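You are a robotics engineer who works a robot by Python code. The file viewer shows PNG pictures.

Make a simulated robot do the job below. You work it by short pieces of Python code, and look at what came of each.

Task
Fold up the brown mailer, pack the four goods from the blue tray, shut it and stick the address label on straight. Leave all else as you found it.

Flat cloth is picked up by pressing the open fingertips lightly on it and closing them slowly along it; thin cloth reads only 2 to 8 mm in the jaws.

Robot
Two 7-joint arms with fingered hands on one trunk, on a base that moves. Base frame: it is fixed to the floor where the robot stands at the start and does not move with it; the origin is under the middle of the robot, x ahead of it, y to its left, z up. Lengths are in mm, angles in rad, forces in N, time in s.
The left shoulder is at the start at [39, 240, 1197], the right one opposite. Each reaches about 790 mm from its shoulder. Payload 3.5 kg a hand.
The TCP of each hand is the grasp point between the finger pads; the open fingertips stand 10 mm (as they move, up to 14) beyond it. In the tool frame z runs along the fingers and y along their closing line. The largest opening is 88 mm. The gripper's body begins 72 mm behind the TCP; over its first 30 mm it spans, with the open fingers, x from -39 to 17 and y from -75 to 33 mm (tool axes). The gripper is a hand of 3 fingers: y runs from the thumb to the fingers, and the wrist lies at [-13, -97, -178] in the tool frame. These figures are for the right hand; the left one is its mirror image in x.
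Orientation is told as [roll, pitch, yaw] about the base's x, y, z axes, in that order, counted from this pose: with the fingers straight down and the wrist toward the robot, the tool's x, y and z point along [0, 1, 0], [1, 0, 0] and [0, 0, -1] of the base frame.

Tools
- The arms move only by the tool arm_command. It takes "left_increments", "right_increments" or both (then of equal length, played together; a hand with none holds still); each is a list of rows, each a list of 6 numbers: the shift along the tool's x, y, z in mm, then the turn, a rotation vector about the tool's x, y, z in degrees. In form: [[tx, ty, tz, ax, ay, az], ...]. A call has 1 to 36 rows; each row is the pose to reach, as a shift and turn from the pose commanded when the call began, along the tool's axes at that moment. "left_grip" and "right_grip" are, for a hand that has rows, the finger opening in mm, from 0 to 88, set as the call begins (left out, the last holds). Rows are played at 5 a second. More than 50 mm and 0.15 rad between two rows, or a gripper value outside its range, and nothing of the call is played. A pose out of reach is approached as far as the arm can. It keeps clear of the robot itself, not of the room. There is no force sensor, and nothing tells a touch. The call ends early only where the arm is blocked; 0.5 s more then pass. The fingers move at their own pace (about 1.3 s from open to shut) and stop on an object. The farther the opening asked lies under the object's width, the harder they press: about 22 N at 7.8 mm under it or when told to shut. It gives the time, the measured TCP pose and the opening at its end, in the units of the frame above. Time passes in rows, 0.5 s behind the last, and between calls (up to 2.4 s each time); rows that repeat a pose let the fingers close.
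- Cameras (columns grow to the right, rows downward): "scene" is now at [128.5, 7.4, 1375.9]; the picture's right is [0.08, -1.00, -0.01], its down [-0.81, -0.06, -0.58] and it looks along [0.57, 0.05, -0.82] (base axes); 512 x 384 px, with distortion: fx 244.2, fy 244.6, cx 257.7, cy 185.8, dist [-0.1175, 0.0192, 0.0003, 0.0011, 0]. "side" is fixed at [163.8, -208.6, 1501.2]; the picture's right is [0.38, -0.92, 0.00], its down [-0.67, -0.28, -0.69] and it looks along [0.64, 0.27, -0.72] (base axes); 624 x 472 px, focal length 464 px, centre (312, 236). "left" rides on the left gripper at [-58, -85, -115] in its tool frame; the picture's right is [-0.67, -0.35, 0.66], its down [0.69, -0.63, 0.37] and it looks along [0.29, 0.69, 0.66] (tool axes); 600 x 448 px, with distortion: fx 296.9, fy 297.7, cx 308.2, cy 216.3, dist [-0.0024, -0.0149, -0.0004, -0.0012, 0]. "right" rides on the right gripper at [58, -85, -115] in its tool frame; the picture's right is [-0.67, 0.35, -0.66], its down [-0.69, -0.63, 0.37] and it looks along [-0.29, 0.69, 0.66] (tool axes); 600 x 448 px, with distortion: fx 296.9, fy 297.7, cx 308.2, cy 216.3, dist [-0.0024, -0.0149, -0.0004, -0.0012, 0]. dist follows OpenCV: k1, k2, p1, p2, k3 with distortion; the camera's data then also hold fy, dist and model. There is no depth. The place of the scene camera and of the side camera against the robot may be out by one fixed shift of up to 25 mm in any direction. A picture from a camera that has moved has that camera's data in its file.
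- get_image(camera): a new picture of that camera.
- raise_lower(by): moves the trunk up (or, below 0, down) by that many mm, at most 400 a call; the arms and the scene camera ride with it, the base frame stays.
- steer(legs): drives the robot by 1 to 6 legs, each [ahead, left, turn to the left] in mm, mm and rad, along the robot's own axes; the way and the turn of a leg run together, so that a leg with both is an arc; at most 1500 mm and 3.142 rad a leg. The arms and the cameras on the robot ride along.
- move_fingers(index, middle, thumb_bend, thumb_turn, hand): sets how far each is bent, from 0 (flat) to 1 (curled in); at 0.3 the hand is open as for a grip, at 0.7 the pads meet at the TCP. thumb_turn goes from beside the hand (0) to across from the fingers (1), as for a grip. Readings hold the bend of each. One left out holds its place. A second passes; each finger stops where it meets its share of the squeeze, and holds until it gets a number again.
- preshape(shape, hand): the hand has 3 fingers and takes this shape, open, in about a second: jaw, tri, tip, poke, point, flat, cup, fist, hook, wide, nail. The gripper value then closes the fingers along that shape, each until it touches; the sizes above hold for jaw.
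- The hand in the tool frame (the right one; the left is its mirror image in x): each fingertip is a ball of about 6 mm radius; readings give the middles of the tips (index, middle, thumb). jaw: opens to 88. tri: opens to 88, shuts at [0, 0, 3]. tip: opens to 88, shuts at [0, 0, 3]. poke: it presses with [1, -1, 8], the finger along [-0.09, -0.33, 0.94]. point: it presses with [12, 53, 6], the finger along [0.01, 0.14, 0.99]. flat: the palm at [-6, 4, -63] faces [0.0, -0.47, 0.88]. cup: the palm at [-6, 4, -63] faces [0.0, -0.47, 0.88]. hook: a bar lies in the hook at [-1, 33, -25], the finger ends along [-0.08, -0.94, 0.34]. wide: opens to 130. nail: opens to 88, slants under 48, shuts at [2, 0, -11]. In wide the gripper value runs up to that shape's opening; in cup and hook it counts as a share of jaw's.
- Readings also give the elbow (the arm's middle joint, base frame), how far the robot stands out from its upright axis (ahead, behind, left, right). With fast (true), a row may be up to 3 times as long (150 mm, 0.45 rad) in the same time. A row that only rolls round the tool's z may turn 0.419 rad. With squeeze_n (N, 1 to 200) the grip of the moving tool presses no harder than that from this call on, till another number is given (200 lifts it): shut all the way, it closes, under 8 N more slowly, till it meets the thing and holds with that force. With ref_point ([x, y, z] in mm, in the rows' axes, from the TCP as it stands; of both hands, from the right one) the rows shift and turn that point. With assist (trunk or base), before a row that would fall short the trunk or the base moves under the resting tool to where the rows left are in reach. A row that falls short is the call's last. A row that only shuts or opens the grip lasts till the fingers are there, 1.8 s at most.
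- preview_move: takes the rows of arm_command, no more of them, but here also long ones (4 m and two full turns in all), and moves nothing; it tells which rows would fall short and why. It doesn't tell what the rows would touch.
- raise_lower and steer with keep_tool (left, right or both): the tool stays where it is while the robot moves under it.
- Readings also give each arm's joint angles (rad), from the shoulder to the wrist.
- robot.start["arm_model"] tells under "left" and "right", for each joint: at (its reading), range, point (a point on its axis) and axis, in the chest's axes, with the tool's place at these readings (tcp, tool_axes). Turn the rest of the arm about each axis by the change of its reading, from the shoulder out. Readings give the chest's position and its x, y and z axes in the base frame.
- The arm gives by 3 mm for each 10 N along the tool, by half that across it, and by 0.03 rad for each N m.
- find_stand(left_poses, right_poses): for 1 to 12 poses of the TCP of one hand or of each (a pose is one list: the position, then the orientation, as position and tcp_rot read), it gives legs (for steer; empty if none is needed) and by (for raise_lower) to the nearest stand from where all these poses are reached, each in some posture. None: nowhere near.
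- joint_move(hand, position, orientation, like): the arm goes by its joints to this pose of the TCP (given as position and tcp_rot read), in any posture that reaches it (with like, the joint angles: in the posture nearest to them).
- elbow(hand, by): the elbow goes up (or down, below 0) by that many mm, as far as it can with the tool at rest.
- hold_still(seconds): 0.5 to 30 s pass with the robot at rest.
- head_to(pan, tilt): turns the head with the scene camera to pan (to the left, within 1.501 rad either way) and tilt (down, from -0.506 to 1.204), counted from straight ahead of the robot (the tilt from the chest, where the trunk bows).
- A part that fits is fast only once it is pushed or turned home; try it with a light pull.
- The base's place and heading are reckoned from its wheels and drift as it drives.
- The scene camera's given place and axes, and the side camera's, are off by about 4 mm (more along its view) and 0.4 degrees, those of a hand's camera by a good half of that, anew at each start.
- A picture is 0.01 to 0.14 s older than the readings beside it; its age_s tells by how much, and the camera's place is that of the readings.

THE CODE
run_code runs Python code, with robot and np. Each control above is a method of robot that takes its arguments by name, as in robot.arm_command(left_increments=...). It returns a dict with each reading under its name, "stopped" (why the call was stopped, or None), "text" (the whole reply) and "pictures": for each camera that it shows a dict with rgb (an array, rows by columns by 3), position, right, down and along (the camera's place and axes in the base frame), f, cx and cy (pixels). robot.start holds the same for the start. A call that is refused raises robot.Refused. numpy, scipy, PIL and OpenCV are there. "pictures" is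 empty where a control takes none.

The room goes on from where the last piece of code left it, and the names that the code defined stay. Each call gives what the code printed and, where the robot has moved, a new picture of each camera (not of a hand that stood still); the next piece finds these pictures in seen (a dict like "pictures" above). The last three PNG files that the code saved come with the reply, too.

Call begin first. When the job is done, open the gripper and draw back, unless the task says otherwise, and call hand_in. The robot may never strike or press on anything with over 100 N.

Request:
begin()

```text
The code runs in /workdir/runs/start0.
clock: 0.0
left_position: [422.9, 197.4, 880.2]
left_tcp_rot: [-0.001, 0.001, 0.0]
left_grip_width: 87.9
left_shape: jaw
left_bend: [0.3, 0.3, 0.3, 0.97]
left_fingertips: [[-4.8, 49.8, 1.8], [9.5, 50.0, 2.6], [-0.2, -49.2, 1.1]]
left_joint angles: [0.162, -0.063, -0.03, 2.201, 0.557, -1.984, 0.677]
left_elbow: [86.2, 215.7, 901.5]
right_position: [442.9, -186.8, 919.9]
right_tcp_rot: [0.001, 0.001, 0.0]
right_grip_width: 87.7
right_shape: jaw
right_bend: [0.3, 0.3, 0.3, 0.97]
right_fingertips: [[5.5, 49.5, 1.8], [-9.1, 49.6, 2.7], [-0.3, -49.4, 1.5]]
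right_joint angles: [0.309, -0.147, 0.031, 2.19, 0.583, -2.162, 0.709]
right_elbow: [126.6, -190.8, 911.2]
trunk travel left (down, up): [-275.0, 180.0]
robot x, y, heading: [-2.1, 1.6, -0.001]
stands out: [507.0, 230.0, 299.0, 305.0]
chest position: [-1.5, 0.8, 1198.9]
chest axes: [[0.9961, 0.0, -0.0886], [0.0, 1.0, -0.0001], [0.0886, 0.0001, 0.9961]]
head pan, tilt: [0.077, 0.867]
at 0 s; pictures: scene, right, left, side
```

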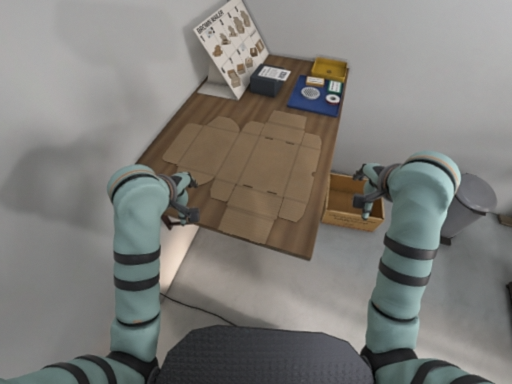

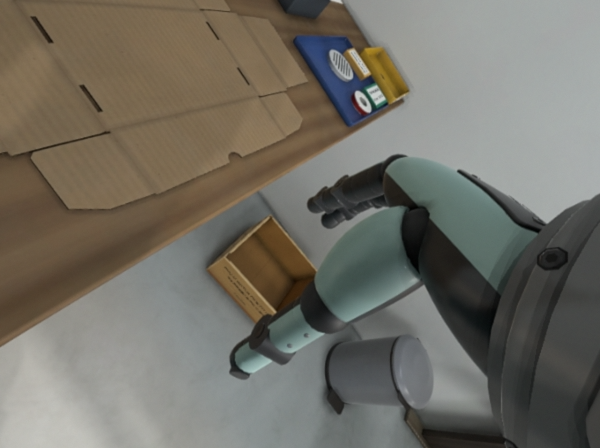

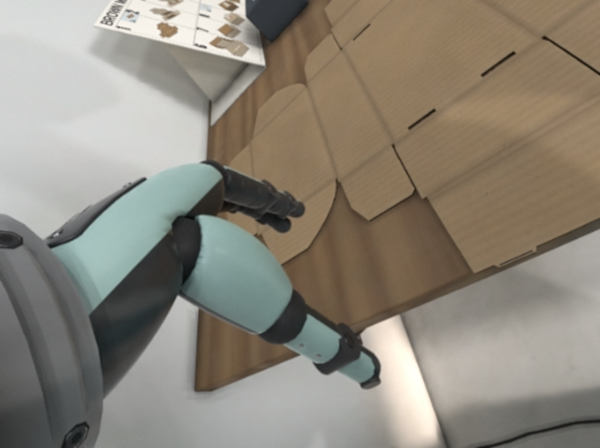

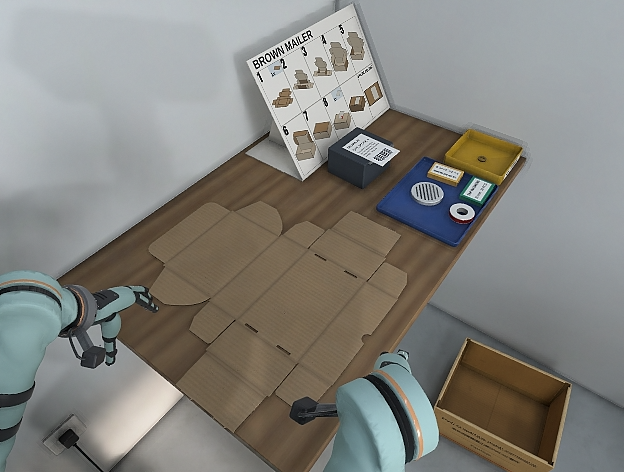

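```python
import cv2, numpy as np
from PIL import Image
print(robot.start.keys())
for k,v in robot.start['pictures'].items():
    print(k, {a:b for a,b in v.items() if a!='rgb'})
print(robot.start['arm_model'])
im=robot.start['pictures']['side']['rgb']
Image.fromarray(im[0:200,230:420]).resize((190*6,200*6),Image.LANCZOS).save('a.png')
Image.fromarray(im).resize((624*2,472*2),Image.LANCZOS).save('b.png')
print([m for m in dir(robot) if not m.startswith('_')])
```

```text
dict_keys(['stopped', 'text', 'clock', 'left_position', 'left_tcp_rot', 'left_grip_width', 'left_shape', 'left_bend', 'left_fingertips', 'left_joint angles', 'left_elbow', 'right_position', 'right_tcp_rot', 'right_grip_width', 'right_shape', 'right_bend', 'right_fingertips', 'right_joint angles', 'right_elbow', 'trunk travel left (down, up)', 'robot x, y, heading', 'stands out', 'chest position', 'chest axes', 'head pan, tilt', 'pictures', 'arm_model'])
scene {'position': array([ 128.5,    7.4, 1375.9]), 'right': array([ 0.0765, -0.997 , -0.0067]), 'down': array([-0.8148, -0.0586, -0.5768]), 'along': array([ 0.5747,  0.0496, -0.8169]), 'f': 244.2, 'cx': 257.7, 'cy': 185.8, 'fy': 244.6, 'dist': array([-0.1175,  0.0192,  0.0003,  0.0011,  0.    ]), 'model': 'radial', 'age_s': 0.053}
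right {'position': array([ 358.1, -127.8, 1034.2]), 'right': array([ 0.3498, -0.6698,  0.655 ]), 'down': array([-0.6303, -0.6856, -0.3644]), 'along': array([ 0.6931, -0.2853, -0.6619]), 'f': 296.9, 'cx': 308.2, 'cy': 216.3, 'fy': 297.7, 'dist': array([-0.0024, -0.0149, -0.0004, -0.0012,  0.    ]), 'model': 'radial', 'age_s': 0.026}
left {'position': array([337.8, 138. , 995.4]), 'right': array([-0.3497, -0.6696, -0.6551]), 'down': array([-0.6303,  0.6855, -0.3642]), 'along': array([ 0.6931,  0.2856, -0.6619]), 'f': 296.9, 'cx': 308.2, 'cy': 216.3, 'fy': 297.7, 'dist': array([-0.0024, -0.0149, -0.0004, -0.0012,  0.    ]), 'model': 'radial', 'age_s': 0.035}
side {'position': array([ 163.8, -208.6, 1501.2]), 'right': array([ 0.3827, -0.9239,  0.    ]), 'down': array([-0.6666, -0.2761, -0.6924]), 'along': array([ 0.6397,  0.265 , -0.7215]), 'f': 464.0, 'cx': 312.0, 'cy': 236.0, 'age_s': 0.05}
{'left': {'at': [0.16179, -0.06213, -0.02897, 2.19999, 0.55641, -1.98426, 0.67666], 'range': [[-1.15192, 2.96706], [-0.40143, 2.56563], [-2.56563, 2.56563], [0.03491, 2.51327], [-2.86234, 2.86234], [-2.86234, 2.86234], [-3.00197, 3.00197]], 'point': [[37.8, 172.9, 1.1], [41.0, 240.2, 1.3], [54.8, 234.3, -87.8], [115.3, 218.3, -291.1], [200.2, 213.3, -246.7], [337.6, 208.8, -109.2], [374.4, 208.8, -150.0]], 'axis': [[0.0005, -0.9553, -0.2956], [0.9867, -0.0476, 0.1555], [-0.1523, 0.0656, 0.9862], [-0.0857, -0.9949, 0.0529], [-0.7064, 0.0232, -0.7074], [-0.7377, -0.6751, 0.0074], [-0.6705, -0.0001, 0.7419]], 'slides': [False, False, False, False, False, False, False], 'tcp': [449.9, 196.1, -277.7], 'tool_axes': [[0.0, 1.0, 0.0001], [0.996, 0.0, 0.089], [0.089, 0.0001, -0.996]]}, 'right': {'at': [0.30945, -0.14608, 0.03211, 2.19039, 0.58294, -2.16299, 0.70895], 'range': [[-1.15192, 2.96706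], [-0.40143, 2.56563], [-2.56563, 2.56563], [0.03491, 2.51327], [-2.86234, 2.86234], [-2.86234, 2.86234], [-3.00197, 3.00197]], 'point': [[37.8, -173.1, 1.0], [43.9, -240.2, 1.9], [68.9, -225.9, -83.7], [154.7, -190.9, -275.2], [233.7, -190.3, -220.8], [353.8, -198.9, -68.1], [390.7, -198.9, -108.9]], 'axis': [[-0.0005, -0.9554, 0.2954], [-0.952, -0.09, -0.2926], [0.2764, 0.1583, -0.9479], [0.1009, -0.9857, -0.1352], [0.6175, -0.0445, 0.7853], [0.7537, -0.6572, 0.007], [0.6707, 0.0001, -0.7418]], 'slides': [False, False, False, False, False, False, False], 'tcp': [466.1, -186.2, -236.6], 'tool_axes': [[0.0, 1.0, 0.0001], [0.996, 0.0, 0.0892], [0.0892, 0.0001, -0.996]]}}
['Refused', 'start']
at 0 s; pictures: a.png, b.png
```

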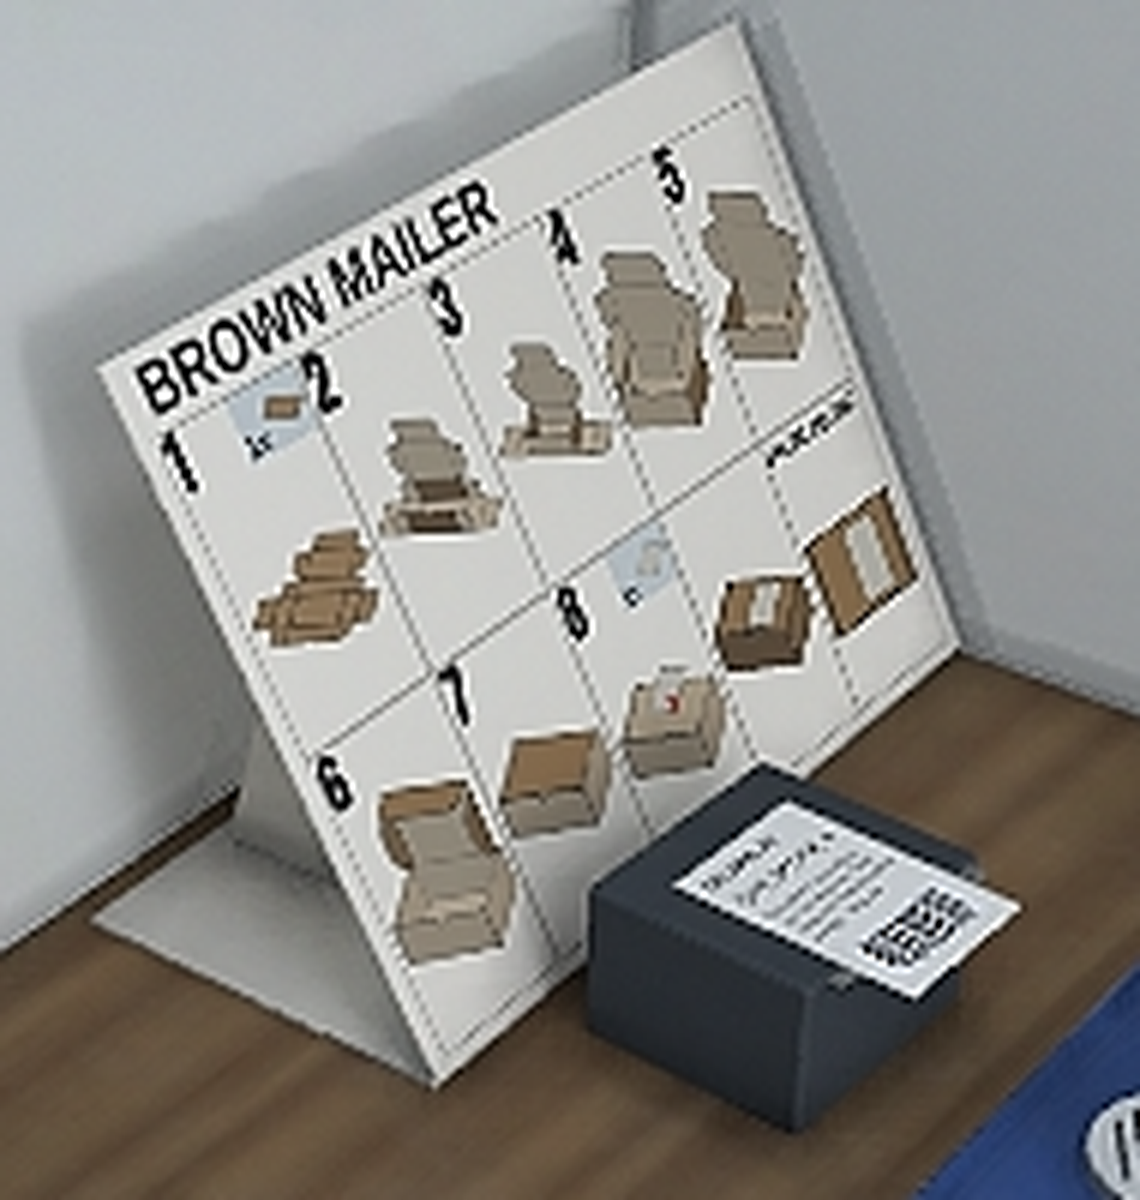

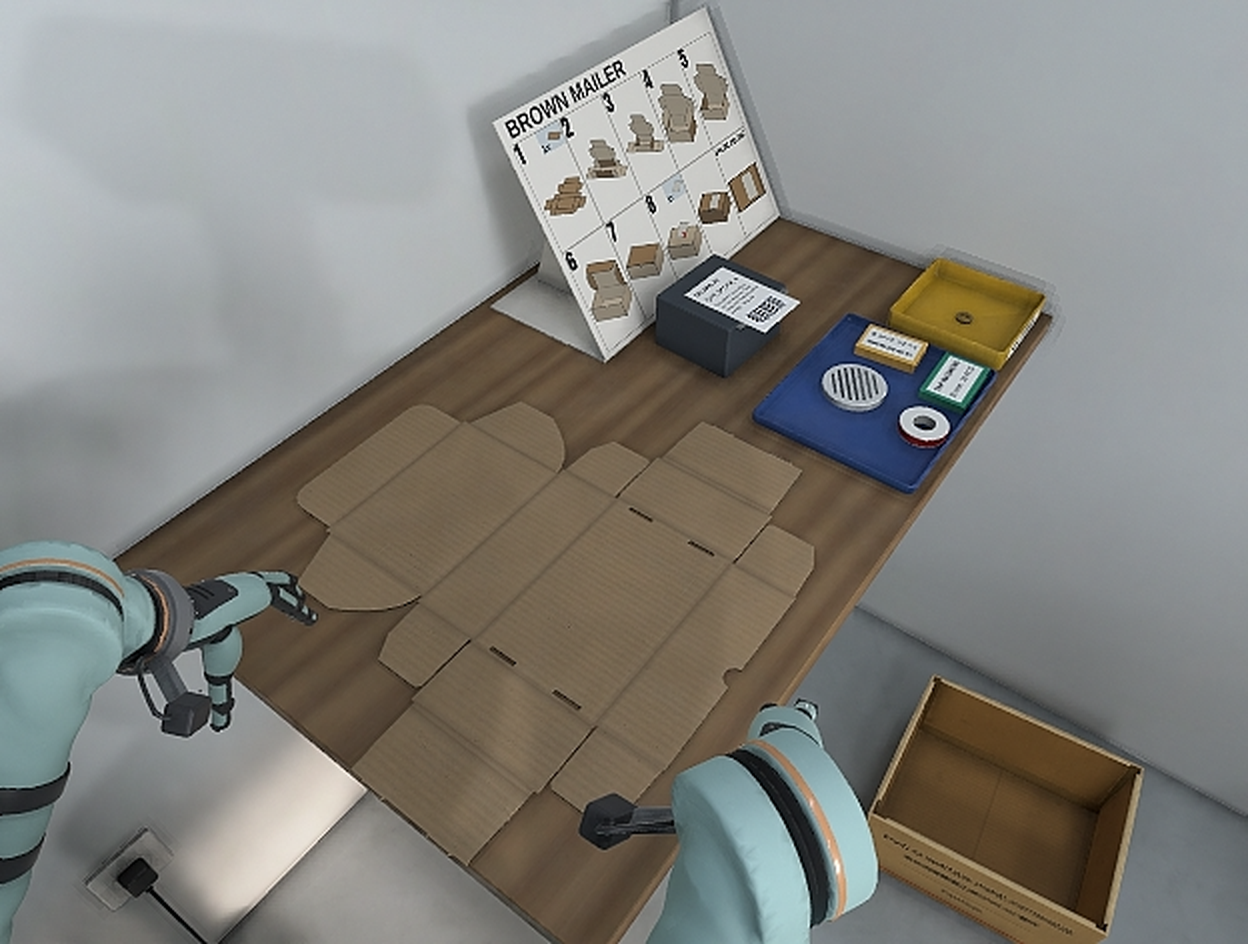

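```python
import time
from scipy.spatial.transform import Rotation as Rot
np.set_printoptions(precision=1, suppress=True, linewidth=160)
def Kd(p):
    K=np.array([[p['f'],0,p['cx']],[0,p.get('fy',p['f']),p['cy']],[0,0,1.]])
    d=np.array(p.get('dist',np.zeros(5)),float)
    return K,d
def camR(p):
    R=np.array([p['right'],p['down'],p['along']],float).T
    U,S,Vt=np.linalg.svd(R); return U@Vt
def ray(p,u,v):
    K,d=Kd(p)
    n=cv2.undistortPointsIter(np.array([[[u,v]]],float),K,d,None,None,(3,50,1e-9))[0,0]
    r=camR(p)@np.array([n[0],n[1],1.]); return np.array(p['position'],float), r/np.linalg.norm(r)
def onz(p,u,v,z):
    o,r=ray(p,u,v); return o+r*(z-o[2])/r[2]
def proj(p,X):
    K,d=Kd(p); X=np.atleast_2d(np.array(X,float))
    Xc=(X-p['position'])@camR(p)
    uv,_=cv2.projectPoints(Xc.reshape(-1,1,3),np.zeros(3),np.zeros(3),K,d)
    uv=uv.reshape(-1,2); uv[Xc[:,2]<1]=np.nan
    return uv
def tri(obs):
    A=np.zeros((3,3));b=np.zeros(3);rs=[]
    for p,u,v in obs:
        o,r=ray(p,u,v);M=np.eye(3)-np.outer(r,r);A+=M;b+=M@o;rs.append((o,M))
    X=np.linalg.solve(A,b)
    return X,[round(float(np.linalg.norm(M@(X-o))),1) for o,M in rs]
def crop(p,x0,y0,x1,y1,s,name,grid=0):
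    im=p['rgb'] if isinstance(p,dict) else p
    c=cv2.resize(im[y0:y1,x0:x1],None,fx=s,fy=s,interpolation=cv2.INTER_CUBIC)
    if grid:
        for x in range((x0//grid+1)*grid,x1,grid):
            X=int((x-x0+.5)*s); cv2.line(c,(X,0),(X,8),(255,255,0),1); cv2.putText(c,str(x),(X+2,18),0,.4,(255,255,0),1)
        for y in range((y0//grid+1)*grid,y1,grid):
            Y=int((y-y0+.5)*s); cv2.line(c,(0,Y),(8,Y),(255,255,0),1); cv2.putText(c,str(y),(10,Y+4),0,.4,(255,255,0),1)
    Image.fromarray(c).save(name); return c
P0=robot.start['pictures']
# slot centres
for nm,obs in dict(
 s1=[(P0['side'],251,328),(P0['left'],422,119),(P0['right'],42,30)],
 s2=[(P0['side'],283.5,350),(P0['left'],498,64),(P0['right'],91,98)],
 s3=[(P0['side'],320,257),(P0['right'],212,31),(P0['left'],362,31)],
 s4=[(P0['side'],350.5,274),(P0['right'],243,76)]).items():
    print(nm,*tri(obs), tri(obs[1:])[0] if len(obs)>2 else '')
```

```text
s1 [563.6  78.7 758.4] [3.8, 2.0, 2.5] [567.3  79.1 757. ]
s2 [545.4   4.7 758.1] [4.2, 1.9, 2.5] [548.    5.3 758. ]
s3 [771.4  25.1 759.7] [0.8, 0.2, 1.0] [772.2  25.4 759.6]
s4 [748.9 -50.  763. ] [1.3, 1.3]
at 0 s; pictures: none, as the robot has not moved
```

```python
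def ortho(p,z,x0,x1,y0,y1,s=1.0,name=None,F=None,grid=50):
    # picture: right = +X of frame F, up = +Y ; F=(origin xy, angle)
    xs=np.arange(x0,x1,1/s); ys=np.arange(y1,y0,-1/s)
    XX,YY=np.meshgrid(xs,ys)
    if F is not None:
        o,a=F; c,sn=np.cos(a),np.sin(a)
        WX=o[0]+c*XX-sn*YY; WY=o[1]+sn*XX+c*YY
    else: WX,WY=XX,YY
    Pw=np.stack([WX,WY,np.full_like(WX,z)],-1).reshape(-1,3)
    Xc=(Pw-p['position'])@camR(p); K,d=Kd(p)
    x=Xc[:,0]/Xc[:,2]; y=Xc[:,1]/Xc[:,2]; r2=x*x+y*y
    f=1+d[0]*r2+d[1]*r2**2+d[4]*r2**3
    xd=x*f+2*d[2]*x*y+d[3]*(r2+2*x*x); yd=y*f+d[2]*(r2+2*y*y)+2*d[3]*x*y
    u=K[0,0]*xd+K[0,2]; v=K[1,1]*yd+K[1,2]
    bad=(Xc[:,2]<1)|(r2>3.2); u[bad]=-10; v[bad]=-10
    out=cv2.remap(p['rgb'],u.reshape(XX.shape).astype(np.float32),v.reshape(XX.shape).astype(np.float32),cv2.INTER_CUBIC)
    out=np.ascontiguousarray(out)
    if grid:
        for gx in range(int(np.ceil(x0/grid))*grid,int(x1),grid):
            X=int((gx-x0)*s); cv2.putText(out,str(gx),(X+2,12),0,.4,(255,255,0),1)
            for gy in range(int(np.ceil(y0/grid))*grid,int(y1),grid):
                Y=int((y1-gy)*s); cv2.drawMarker(out,(X,Y),(0,255,255),cv2.MARKER_CROSS,5,1)
        for gy in range(int(np.ceil(y0/grid))*grid,int(y1),grid):
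            Y=int((y1-gy)*s); cv2.putText(out,str(gy),(2,Y-2),0,.4,(255,255,0),1)
    if name: Image.fromarray(out).save(name)
    return out
ortho(P0['side'],757,300,1400,-400,600,1.1,'a.png');
ortho(P0['scene'],757,300,1400,-400,600,1.1,'b.png');
```

```text
at 0 s; pictures: a.png, b.png
```

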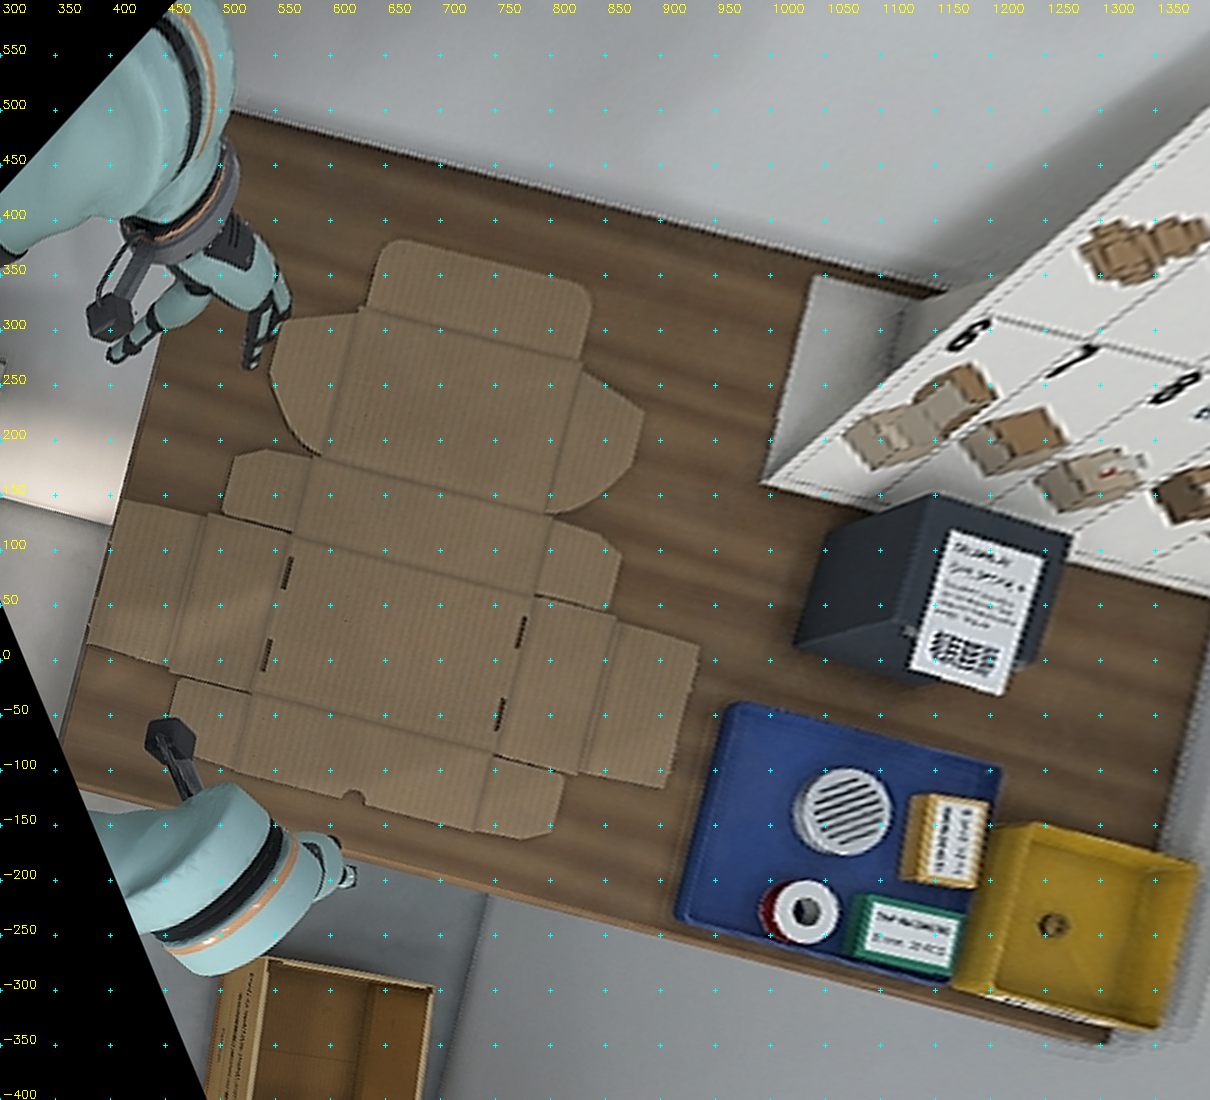

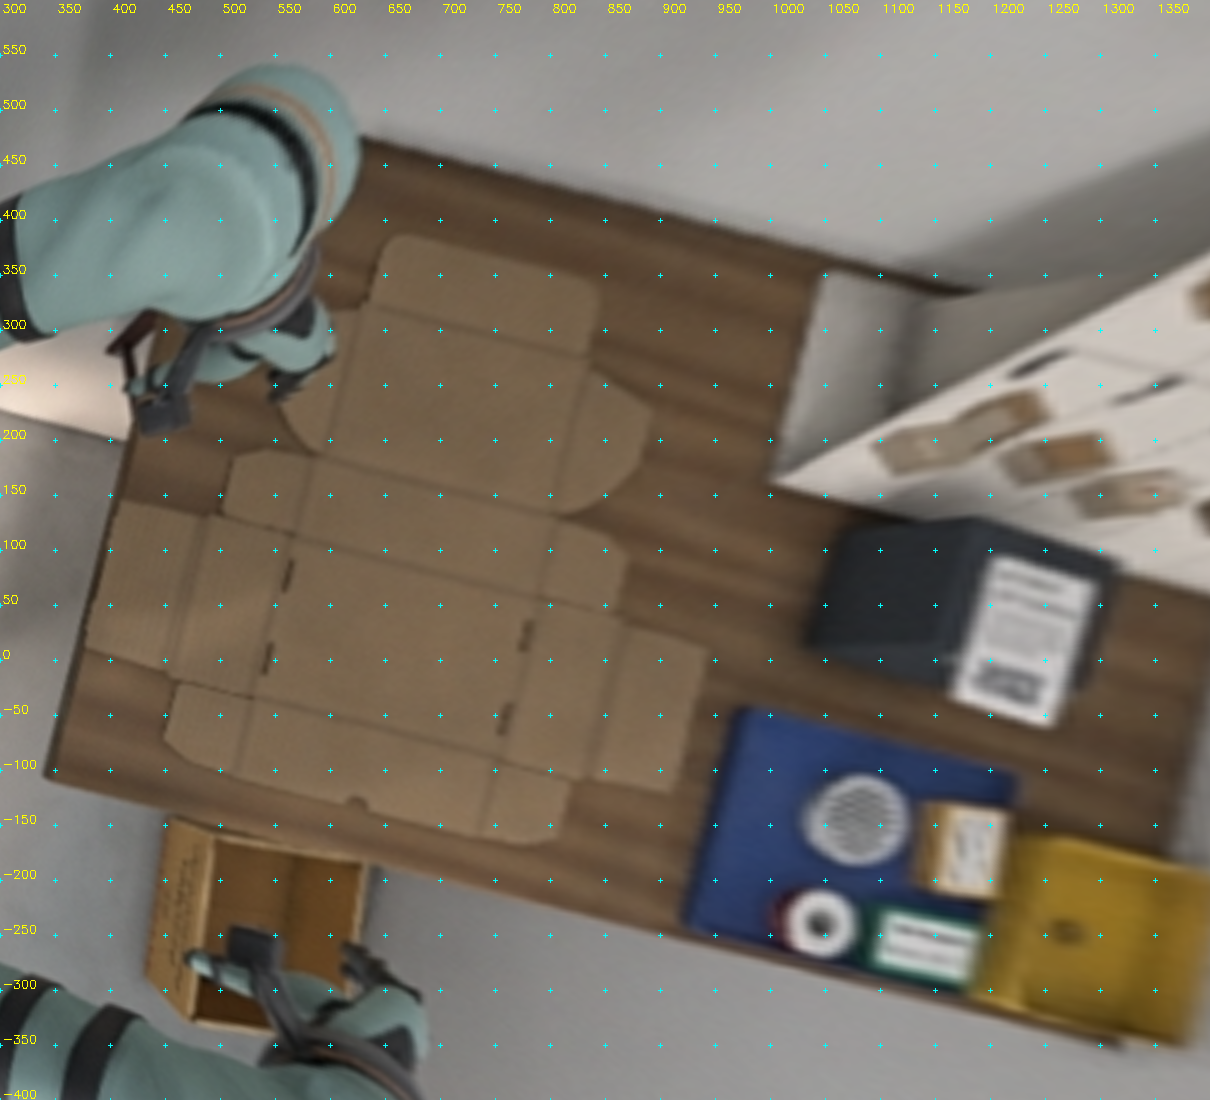

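```python
ims=[];views=[]
for pan,tilt in [(-0.7,0.7),(-1.45,0.7),(-1.45,1.1),(1.3,0.7)]:
    r=robot.head_to(pan=pan,tilt=tilt)
    p=r['pictures'].get('scene') or robot.get_image(camera='scene')['pictures']['scene']
    views.append(p); ims.append(p['rgb'])
Image.fromarray(np.vstack([np.hstack(ims[:2]),np.hstack(ims[2:])])).save('a.png')
o=[ortho(p,0,-1200,1600,-2000,1000,0.35,None,grid=200) for p in views[:2]]
Image.fromarray(o[0]).save('b.png');Image.fromarray(o[1]).save('c.png')
print(r['text'])
```

```text
clock: 7.1
left_position: [422.8, 197.5, 880.3]
left_tcp_rot: [-0.001, 0.001, 0.0]
left_grip_width: 87.9
left_shape: jaw
left_bend: [0.3, 0.3, 0.3, 0.97]
left_fingertips: [[-4.8, 49.8, 1.8], [9.5, 50.0, 2.6], [-0.2, -49.2, 1.1]]
left_joint angles: [0.162, -0.063, -0.028, 2.201, 0.557, -1.986, 0.677]
left_elbow: [87.4, 217.1, 899.5]
right_position: [442.8, -186.6, 920.1]
right_tcp_rot: [0.001, 0.001, 0.0]
right_grip_width: 87.7
right_shape: jaw
right_bend: [0.3, 0.3, 0.3, 0.97]
right_fingertips: [[5.5, 49.5, 1.8], [-9.1, 49.6, 2.7], [-0.3, -49.4, 1.5]]
right_joint angles: [0.311, -0.147, 0.033, 2.19, 0.583, -2.166, 0.709]
right_elbow: [127.8, -188.7, 911.9]
trunk travel left (down, up): [-275.0, 180.0]
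robot x, y, heading: [-2.1, 1.6, -0.001]
stands out: [507.0, 230.0, 299.0, 305.0]
chest position: [-1.5, 0.9, 1198.9]
chest axes: [[0.9961, 0.0, -0.0886], [0.0, 1.0, -0.0001], [0.0886, 0.0001, 0.9961]]
head pan, tilt: [1.302, 0.7]
at 7 s; pictures: scene, side, a.png, b.png, c.png
```

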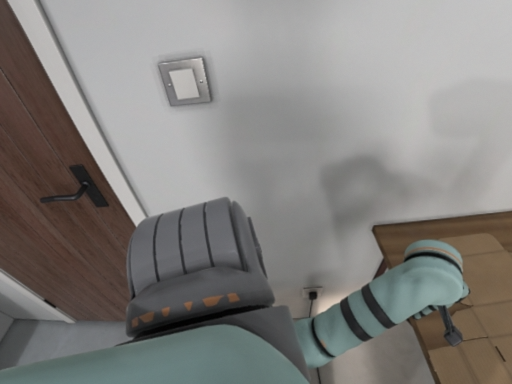

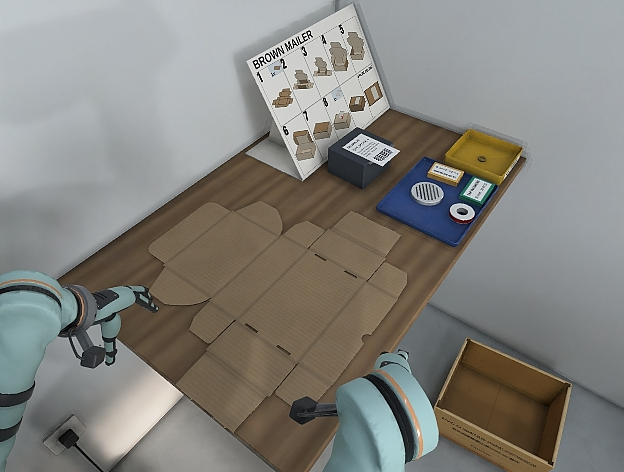

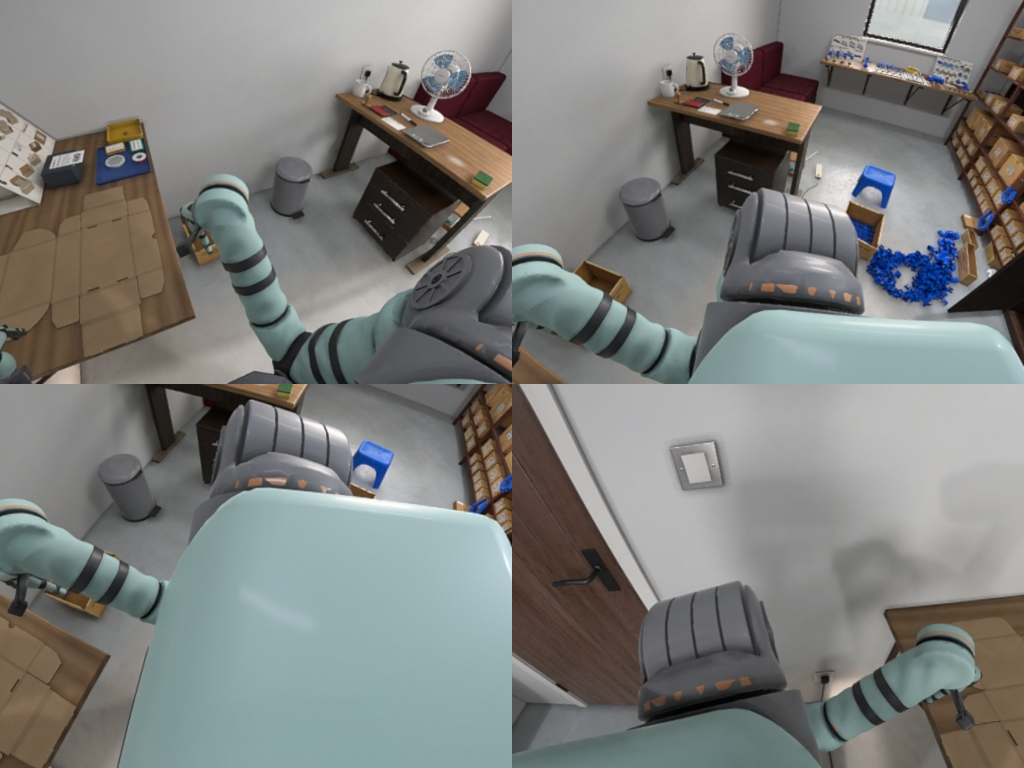

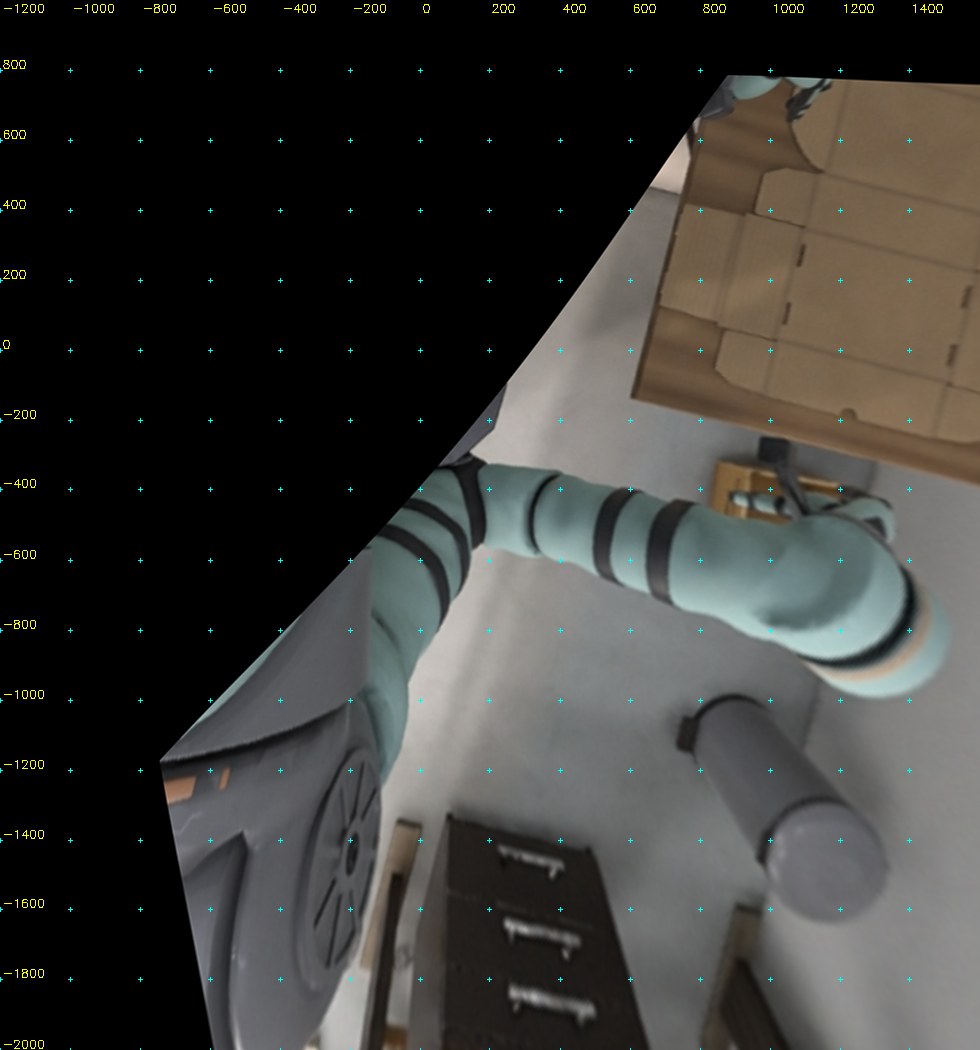

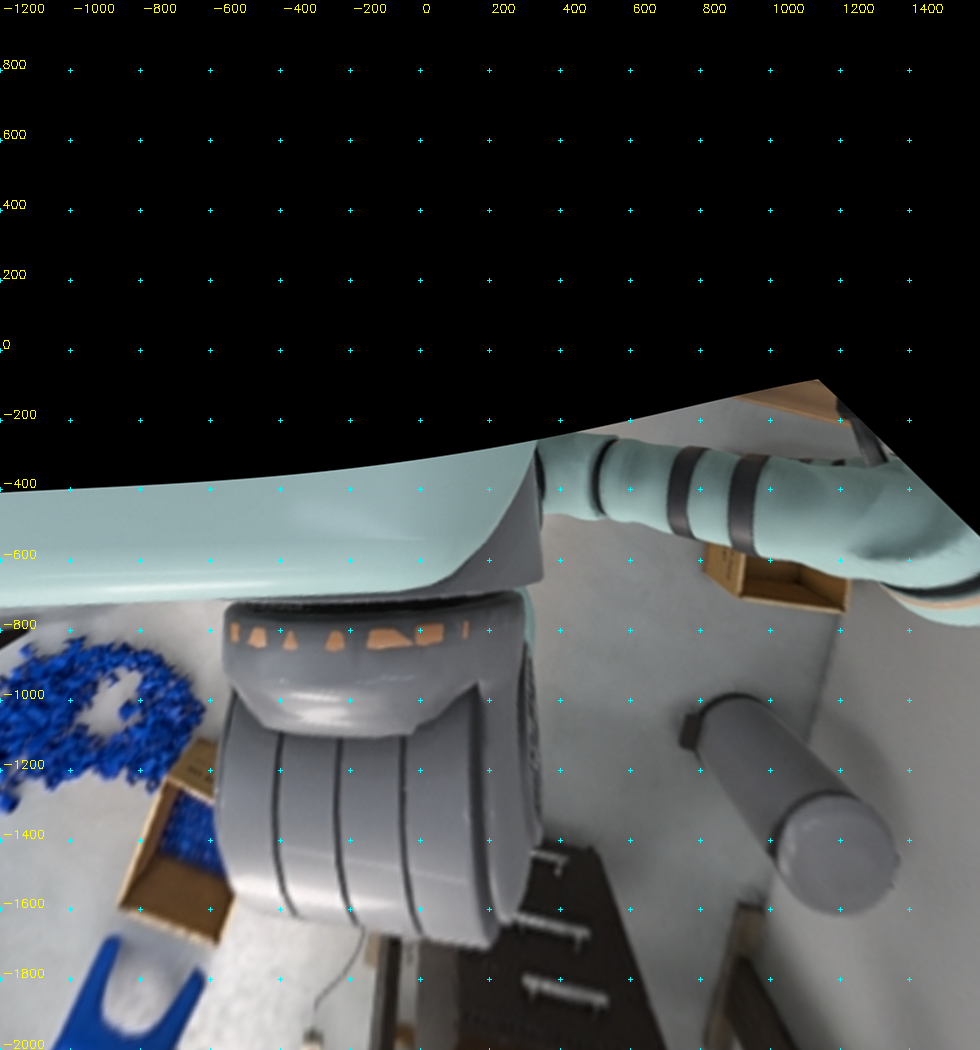

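```python
R0=np.array([[0,1,0],[1,0,0],[0,0,-1.]]).T
def rpy2R(r): return Rot.from_euler('xyz',r).as_matrix()@R0
def R2rpy(R): return Rot.from_matrix(R@R0.T).as_euler('xyz')
S={'last':robot.start}
CMD={}
def meas(h,r=None):
    r=r or S['last']; return np.array(r[h+'_position'],float), rpy2R(r[h+'_tcp_rot'])
def sync(h=None):
    for k in ([h] if h else ['left','right']): CMD[k]=meas(k)
def call(fn,**kw):
    r=getattr(robot,fn)(**kw)
    if 'left_position' in r: S['last']=r
    if r.get('stopped'): print('STOPPED',fn,r['stopped'])
    return r
def pic(c):
    return robot.get_image(camera=c)['pictures'][c]
r=call('head_to',pan=0.0,tilt=0.9)
r=call('raise_lower',by=120)
sync()
print(r['text'])
FT=(np.array([340.,-105.]),np.radians(-14.3))
ortho(P0['side'],758,-40,660,-40,560,1.8,'a.png',F=FT);
ortho(P0['side'],0,200,1100,-600,200,1.0,'b.png',F=FT);
```

```text
clock: 11.0
left_position: [422.9, 196.3, 999.9]
left_tcp_rot: [0.0, 0.005, 0.003]
left_grip_width: 87.9
left_shape: jaw
left_bend: [0.3, 0.3, 0.3, 0.97]
left_fingertips: [[-4.8, 49.8, 1.8], [9.5, 50.0, 2.6], [-0.2, -49.2, 1.1]]
left_joint angles: [0.182, 0.25, -0.218, 2.101, 0.714, -1.934, 0.984]
left_elbow: [94.8, 305.2, 1038.3]
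right_position: [443.8, -186.4, 1037.8]
right_tcp_rot: [-0.004, 0.003, -0.001]
right_grip_width: 87.7
right_shape: jaw
right_bend: [0.3, 0.3, 0.3, 0.97]
right_fingertips: [[5.5, 49.5, 1.8], [-9.1, 49.6, 2.7], [-0.3, -49.4, 1.5]]
right_joint angles: [0.309, 0.213, -0.187, 2.089, 0.808, -2.11, 1.063]
right_elbow: [133.8, -292.1, 1046.9]
trunk travel left (down, up): [-395.0, 60.0]
robot x, y, heading: [-2.1, 1.6, -0.001]
stands out: [507.0, 230.0, 368.0, 353.0]
chest position: [-25.4, -0.1, 1319.8]
chest axes: [[0.9999, 0.0, -0.0118], [0.0, 1.0, 0.0001], [0.0118, -0.0001, 0.9999]]
head pan, tilt: [0.0, 0.901]
at 11 s; pictures: scene, right, left, side, a.png, b.png
```

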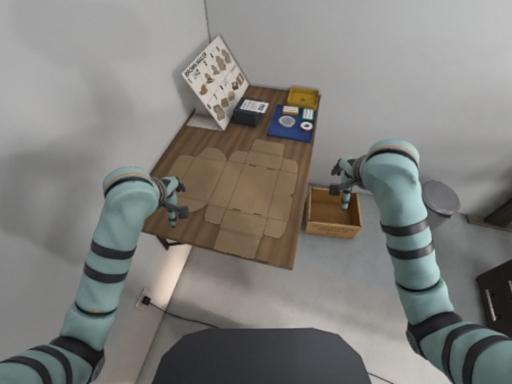

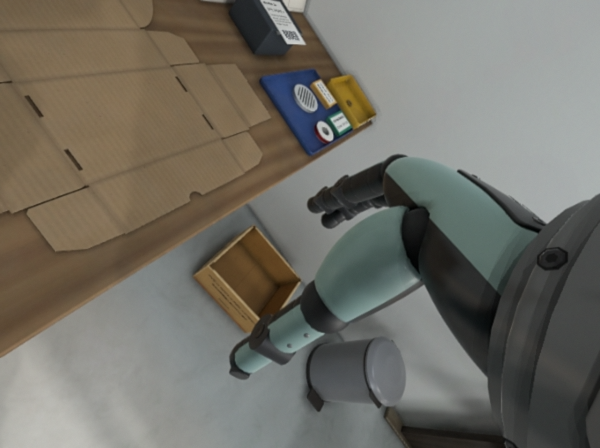

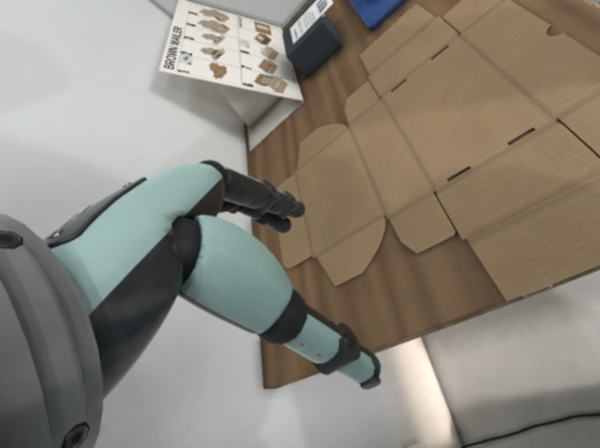

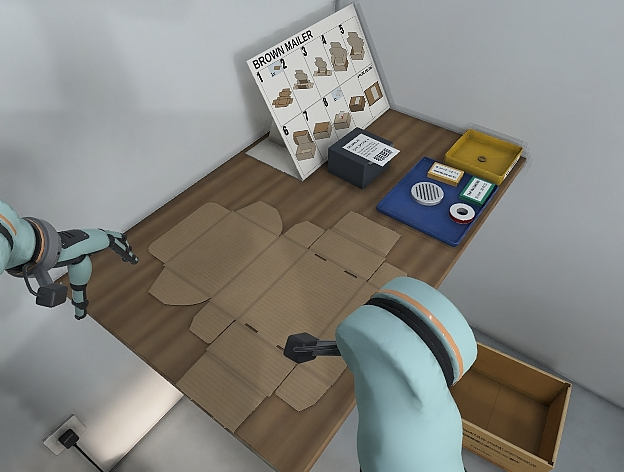

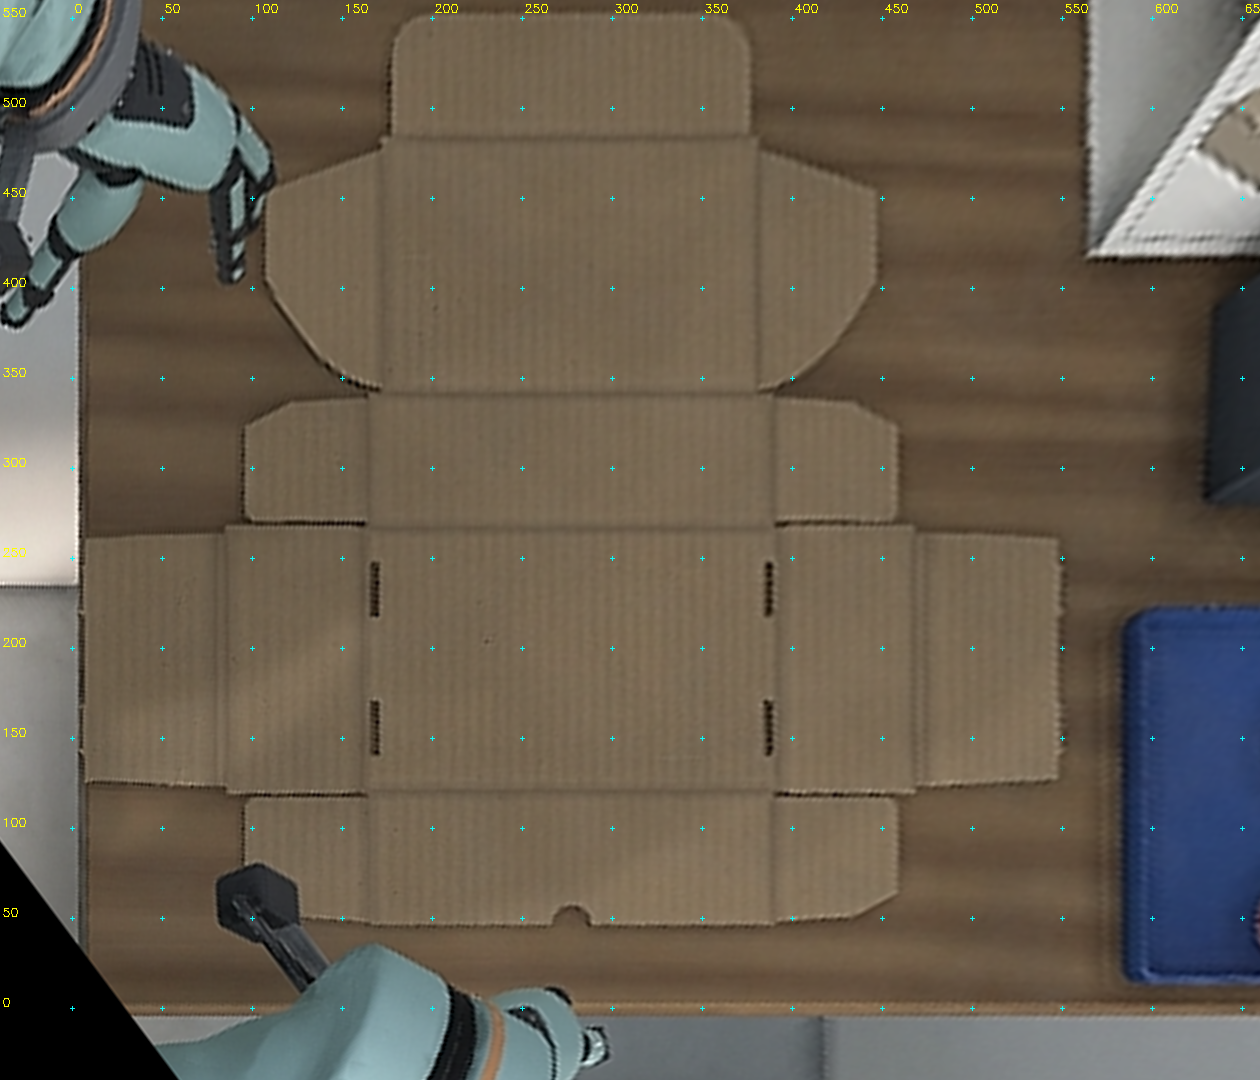

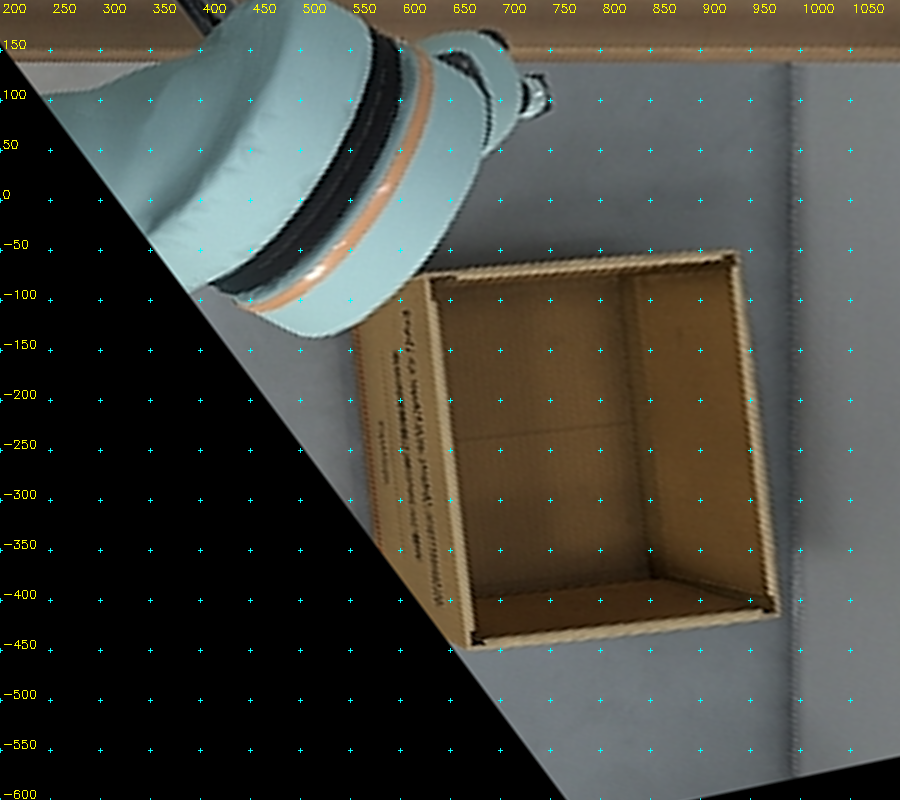

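```python
AM=robot.start['arm_model']
def rodr(a,t):
    K=np.array([[0,-a[2],a[1]],[a[2],0,-a[0]],[-a[1],a[0],0]]); return np.eye(3)+np.sin(t)*K+(1-np.cos(t))*K@K
def fk(h,q,full=False):
    m=AM[h]; R=np.eye(3); t=np.zeros(3); pts=[];axs=[]
    for i in range(7):
        a=np.array(m['axis'][i]);a=a/np.linalg.norm(a); p=np.array(m['point'][i])
        pts.append(R@p+t); axs.append(R@a)
        Ri=rodr(a,q[i]-m['at'][i]); t=R@(p-Ri@p)+t; R=R@Ri
    P=R@np.array(m['tcp'])+t; Rt=R@np.array(m['tool_axes']).T
    return (P,Rt,np.array(pts),np.array(axs)) if full else (P,Rt)
def chest(r=None):
    r=r or S['last']; return np.array(r['chest position']),np.array(r['chest axes']).T
for h in ['left','right']:
    c,Rc=chest(); P,Rt,pts,axs=fk(h,S['last'][h+'_joint angles'],True)
    print(h,c+Rc@P,meas(h)[0],np.degrees(R2rpy(Rc@Rt)))
    print(' joints in tool frame',(pts-P)@Rt); print(np.round(axs@Rt*100))
def ik(h,P,R,q0,ch=None,it=80):
    c,Rc=ch or chest(); Pd=Rc.T@(P-c); Rd=Rc.T@R; q=np.array(q0,float); rg=np.array(AM[h]['range'])
    for k in range(it):
        p,Rt,pts,axs=fk(h,q,True)
        e=np.r_[(Pd-p)/300,Rot.from_matrix(Rd@Rt.T).as_rotvec()]
        if np.linalg.norm(e)<1e-3: break
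        J=np.vstack([np.cross(axs,p-pts).T/300,axs.T])
        W=np.ones(7)
        for _ in range(2):
            Jw=J*W; dq=W*(Jw.T@np.linalg.solve(Jw@Jw.T+1e-3*np.eye(6),e))
            blk=((q<=rg[:,0]+.021)&(dq<0))|((q>=rg[:,1]-.021)&(dq>0))
            if not blk.any(): break
            W[blk]=0
        dq*=min(1,0.3/(np.abs(dq).max()+1e-9)); q=np.clip(q+dq,rg[:,0]+.02,rg[:,1]-.02)
    return q,np.linalg.norm(e[:3])*300,np.degrees(np.linalg.norm(e[3:]))
r=robot.preview_move(right_increments=[[0,50,0,0,0,0],[300,300,0,0,0,0]]); print(r)
```

```text
left [421.7 195.8 999.9] [422.9 196.3 999.9] [0.1 0.2 0.1]
 joints in tool frame [[ -22.1 -410.4 -319.1]
 [  45.2 -406.8 -319.3]
 [  67.  -390.9 -233.1]
 [ 110.3 -326.4  -35.1]
 [  80.5 -240.5  -65.7]
 [  12.7  -96.9 -177.8]
 [  12.7  -63.8 -133.9]]
[[-96.  -0.  29.]
 [ -5.  98. -17.]
 [-24. -17. -95.]
 [-93. -22.  28.]
 [ 35. -74.  58.]
 [-48. -88.   3.]
 [ -0. -60. -80.]]
right [ 441.6 -186.  1039.5] [ 443.8 -186.4 1037.8] [-0.2  0.  -0. ]
 joints in tool frame [[  11.7 -429.4 -280.6]
 [ -55.4 -423.2 -281.3]
 [ -73.  -396.6 -196.8]
 [-106.2 -307.6   -6.4]
 [ -77.  -226.1  -47.6]
 [ -12.7  -96.8 -177.8]
 [ -12.7  -63.7 -133.9]]
[[-96.   0. -29.]
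 [ -9. -96.  28.]
 [-19.  29.  94.]
 [-94.  21. -26.]
 [ 33.  66. -67.]
 [-42.  91.  -6.]
 [  0.  60.  80.]]
{'stopped': None, 'text': 'right hand would fall short: row 2 (row 2: the arm is stretched; short by 131.0 mm and 0.0 rad; no clear posture reaches the last pose from here; it does with the base 200.0 mm ahead and 0.0 to the left; with assist the robot looks for a place from which the rows are in reach)\nright fingertips at the last pose, as now bent (base frame): [[791.0, 119.0, 1040.0], [792.0, 105.0, 1039.0], [692.0, 114.0, 1041.0]]', 'right hand would fall short': 'row 2 (row 2: the arm is stretched; short by 131.0 mm and 0.0 rad; no clear posture reaches the last pose from here; it does with the base 200.0 mm ahead and 0.0 to the left; with assist the robot looks for a place from which the rows are in reach)', 'right fingertips at the last pose, as now bent (base frame)': [[791.0, 119.0, 1040.0], [792.0, 105.0, 1039.0], [692.0, 114.0, 1041.0]], 'pictures': {}}
at 11 s; pictures: scene, side
```

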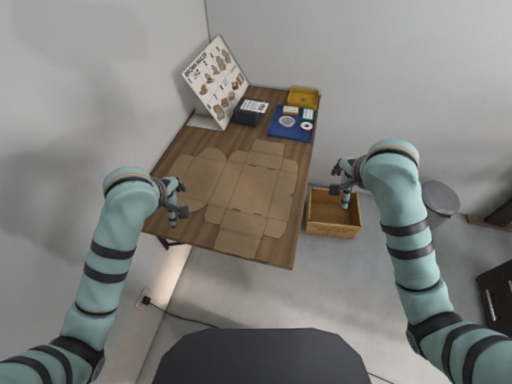

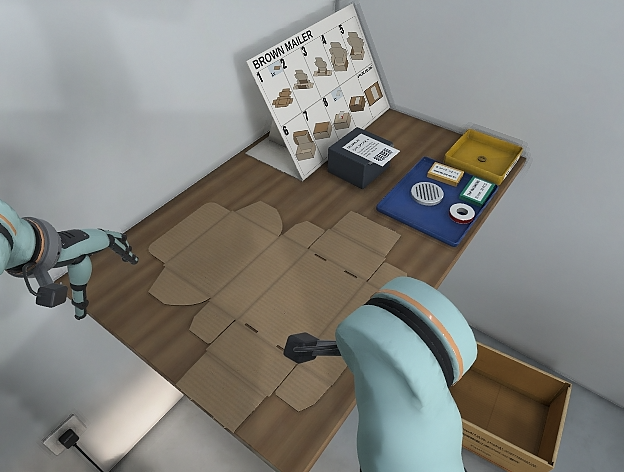

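```python
TF={'o':np.array([340.,-105.,0]),'a':np.radians(-14.3)}
def Rz(a): return Rot.from_euler('z',a).as_matrix()
def T2W(p): return TF['o']+np.array(p,float)@Rz(TF['a']).T
def W2T(p): return (np.array(p,float)-TF['o'])@Rz(TF['a'])
def baseT():
    x,y,h=S['last']['robot x, y, heading']; p=W2T([x,y,0]); return p[0],p[1],np.degrees(h-TF['a'])
def drive(u,v,hd=None,keep=None):
    u0,v0,h0=baseT(); d=Rz(-np.radians(h0))@np.array([u-u0,v-v0,0])
    legs=[]
    if np.hypot(d[0],d[1])>1: legs.append([float(d[0]),float(d[1]),0.])
    if hd is not None and abs(hd-h0)>0.2: legs.append([0,0,float(np.radians(hd-h0))])
    kw={'keep_tool':keep} if keep else {}
    r=call('steer',legs=legs,**kw); sync(); print('base',np.round(baseT(),1)); return r
print(baseT())
drive(-330,-480,90)
r=drive(150,-480,90)
print(r['text'])
```

```text
(np.float64(-357.8303764705345), np.float64(18.798714715521932), np.float64(14.24270422048692))
base [-332.4 -488.    91.3]
base [ 148.3 -475.2   89.9]
clock: 20.1
left_position: [280.5, -144.4, 1000.4]
left_tcp_rot: [0.0, 0.005, 1.324]
left_grip_width: 87.9
left_shape: jaw
left_bend: [0.3, 0.3, 0.3, 0.97]
left_fingertips: [[-4.8, 49.8, 1.8], [9.5, 50.0, 2.6], [-0.2, -49.2, 1.1]]
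left_joint angles: [0.183, 0.248, -0.216, 2.105, 0.716, -1.941, 0.986]
left_elbow: [95.2, -434.6, 1037.0]
right_position: [655.0, -219.6, 1039.9]
right_tcp_rot: [-0.003, 0.005, 1.321]
right_grip_width: 87.7
right_shape: jaw
right_bend: [0.3, 0.3, 0.3, 0.97]
right_fingertips: [[5.5, 49.5, 1.8], [-9.1, 49.6, 2.7], [-0.3, -49.4, 1.5]]
right_joint angles: [0.311, 0.209, -0.182, 2.093, 0.815, -2.122, 1.066]
right_elbow: [681.9, -542.2, 1049.4]
trunk travel left (down, up): [-395.0, 60.0]
robot x, y, heading: [366.3, -602.1, 1.32]
stands out: [507.0, 258.0, 369.0, 349.0]
chest position: [359.5, -627.3, 1320.9]
chest axes: [[0.2454, 0.9694, -0.012], [-0.9694, 0.2454, -0.0017], [0.0013, 0.0121, 0.9999]]
head pan, tilt: [0.0, 0.901]
at 20 s; pictures: scene, right, left, side
```

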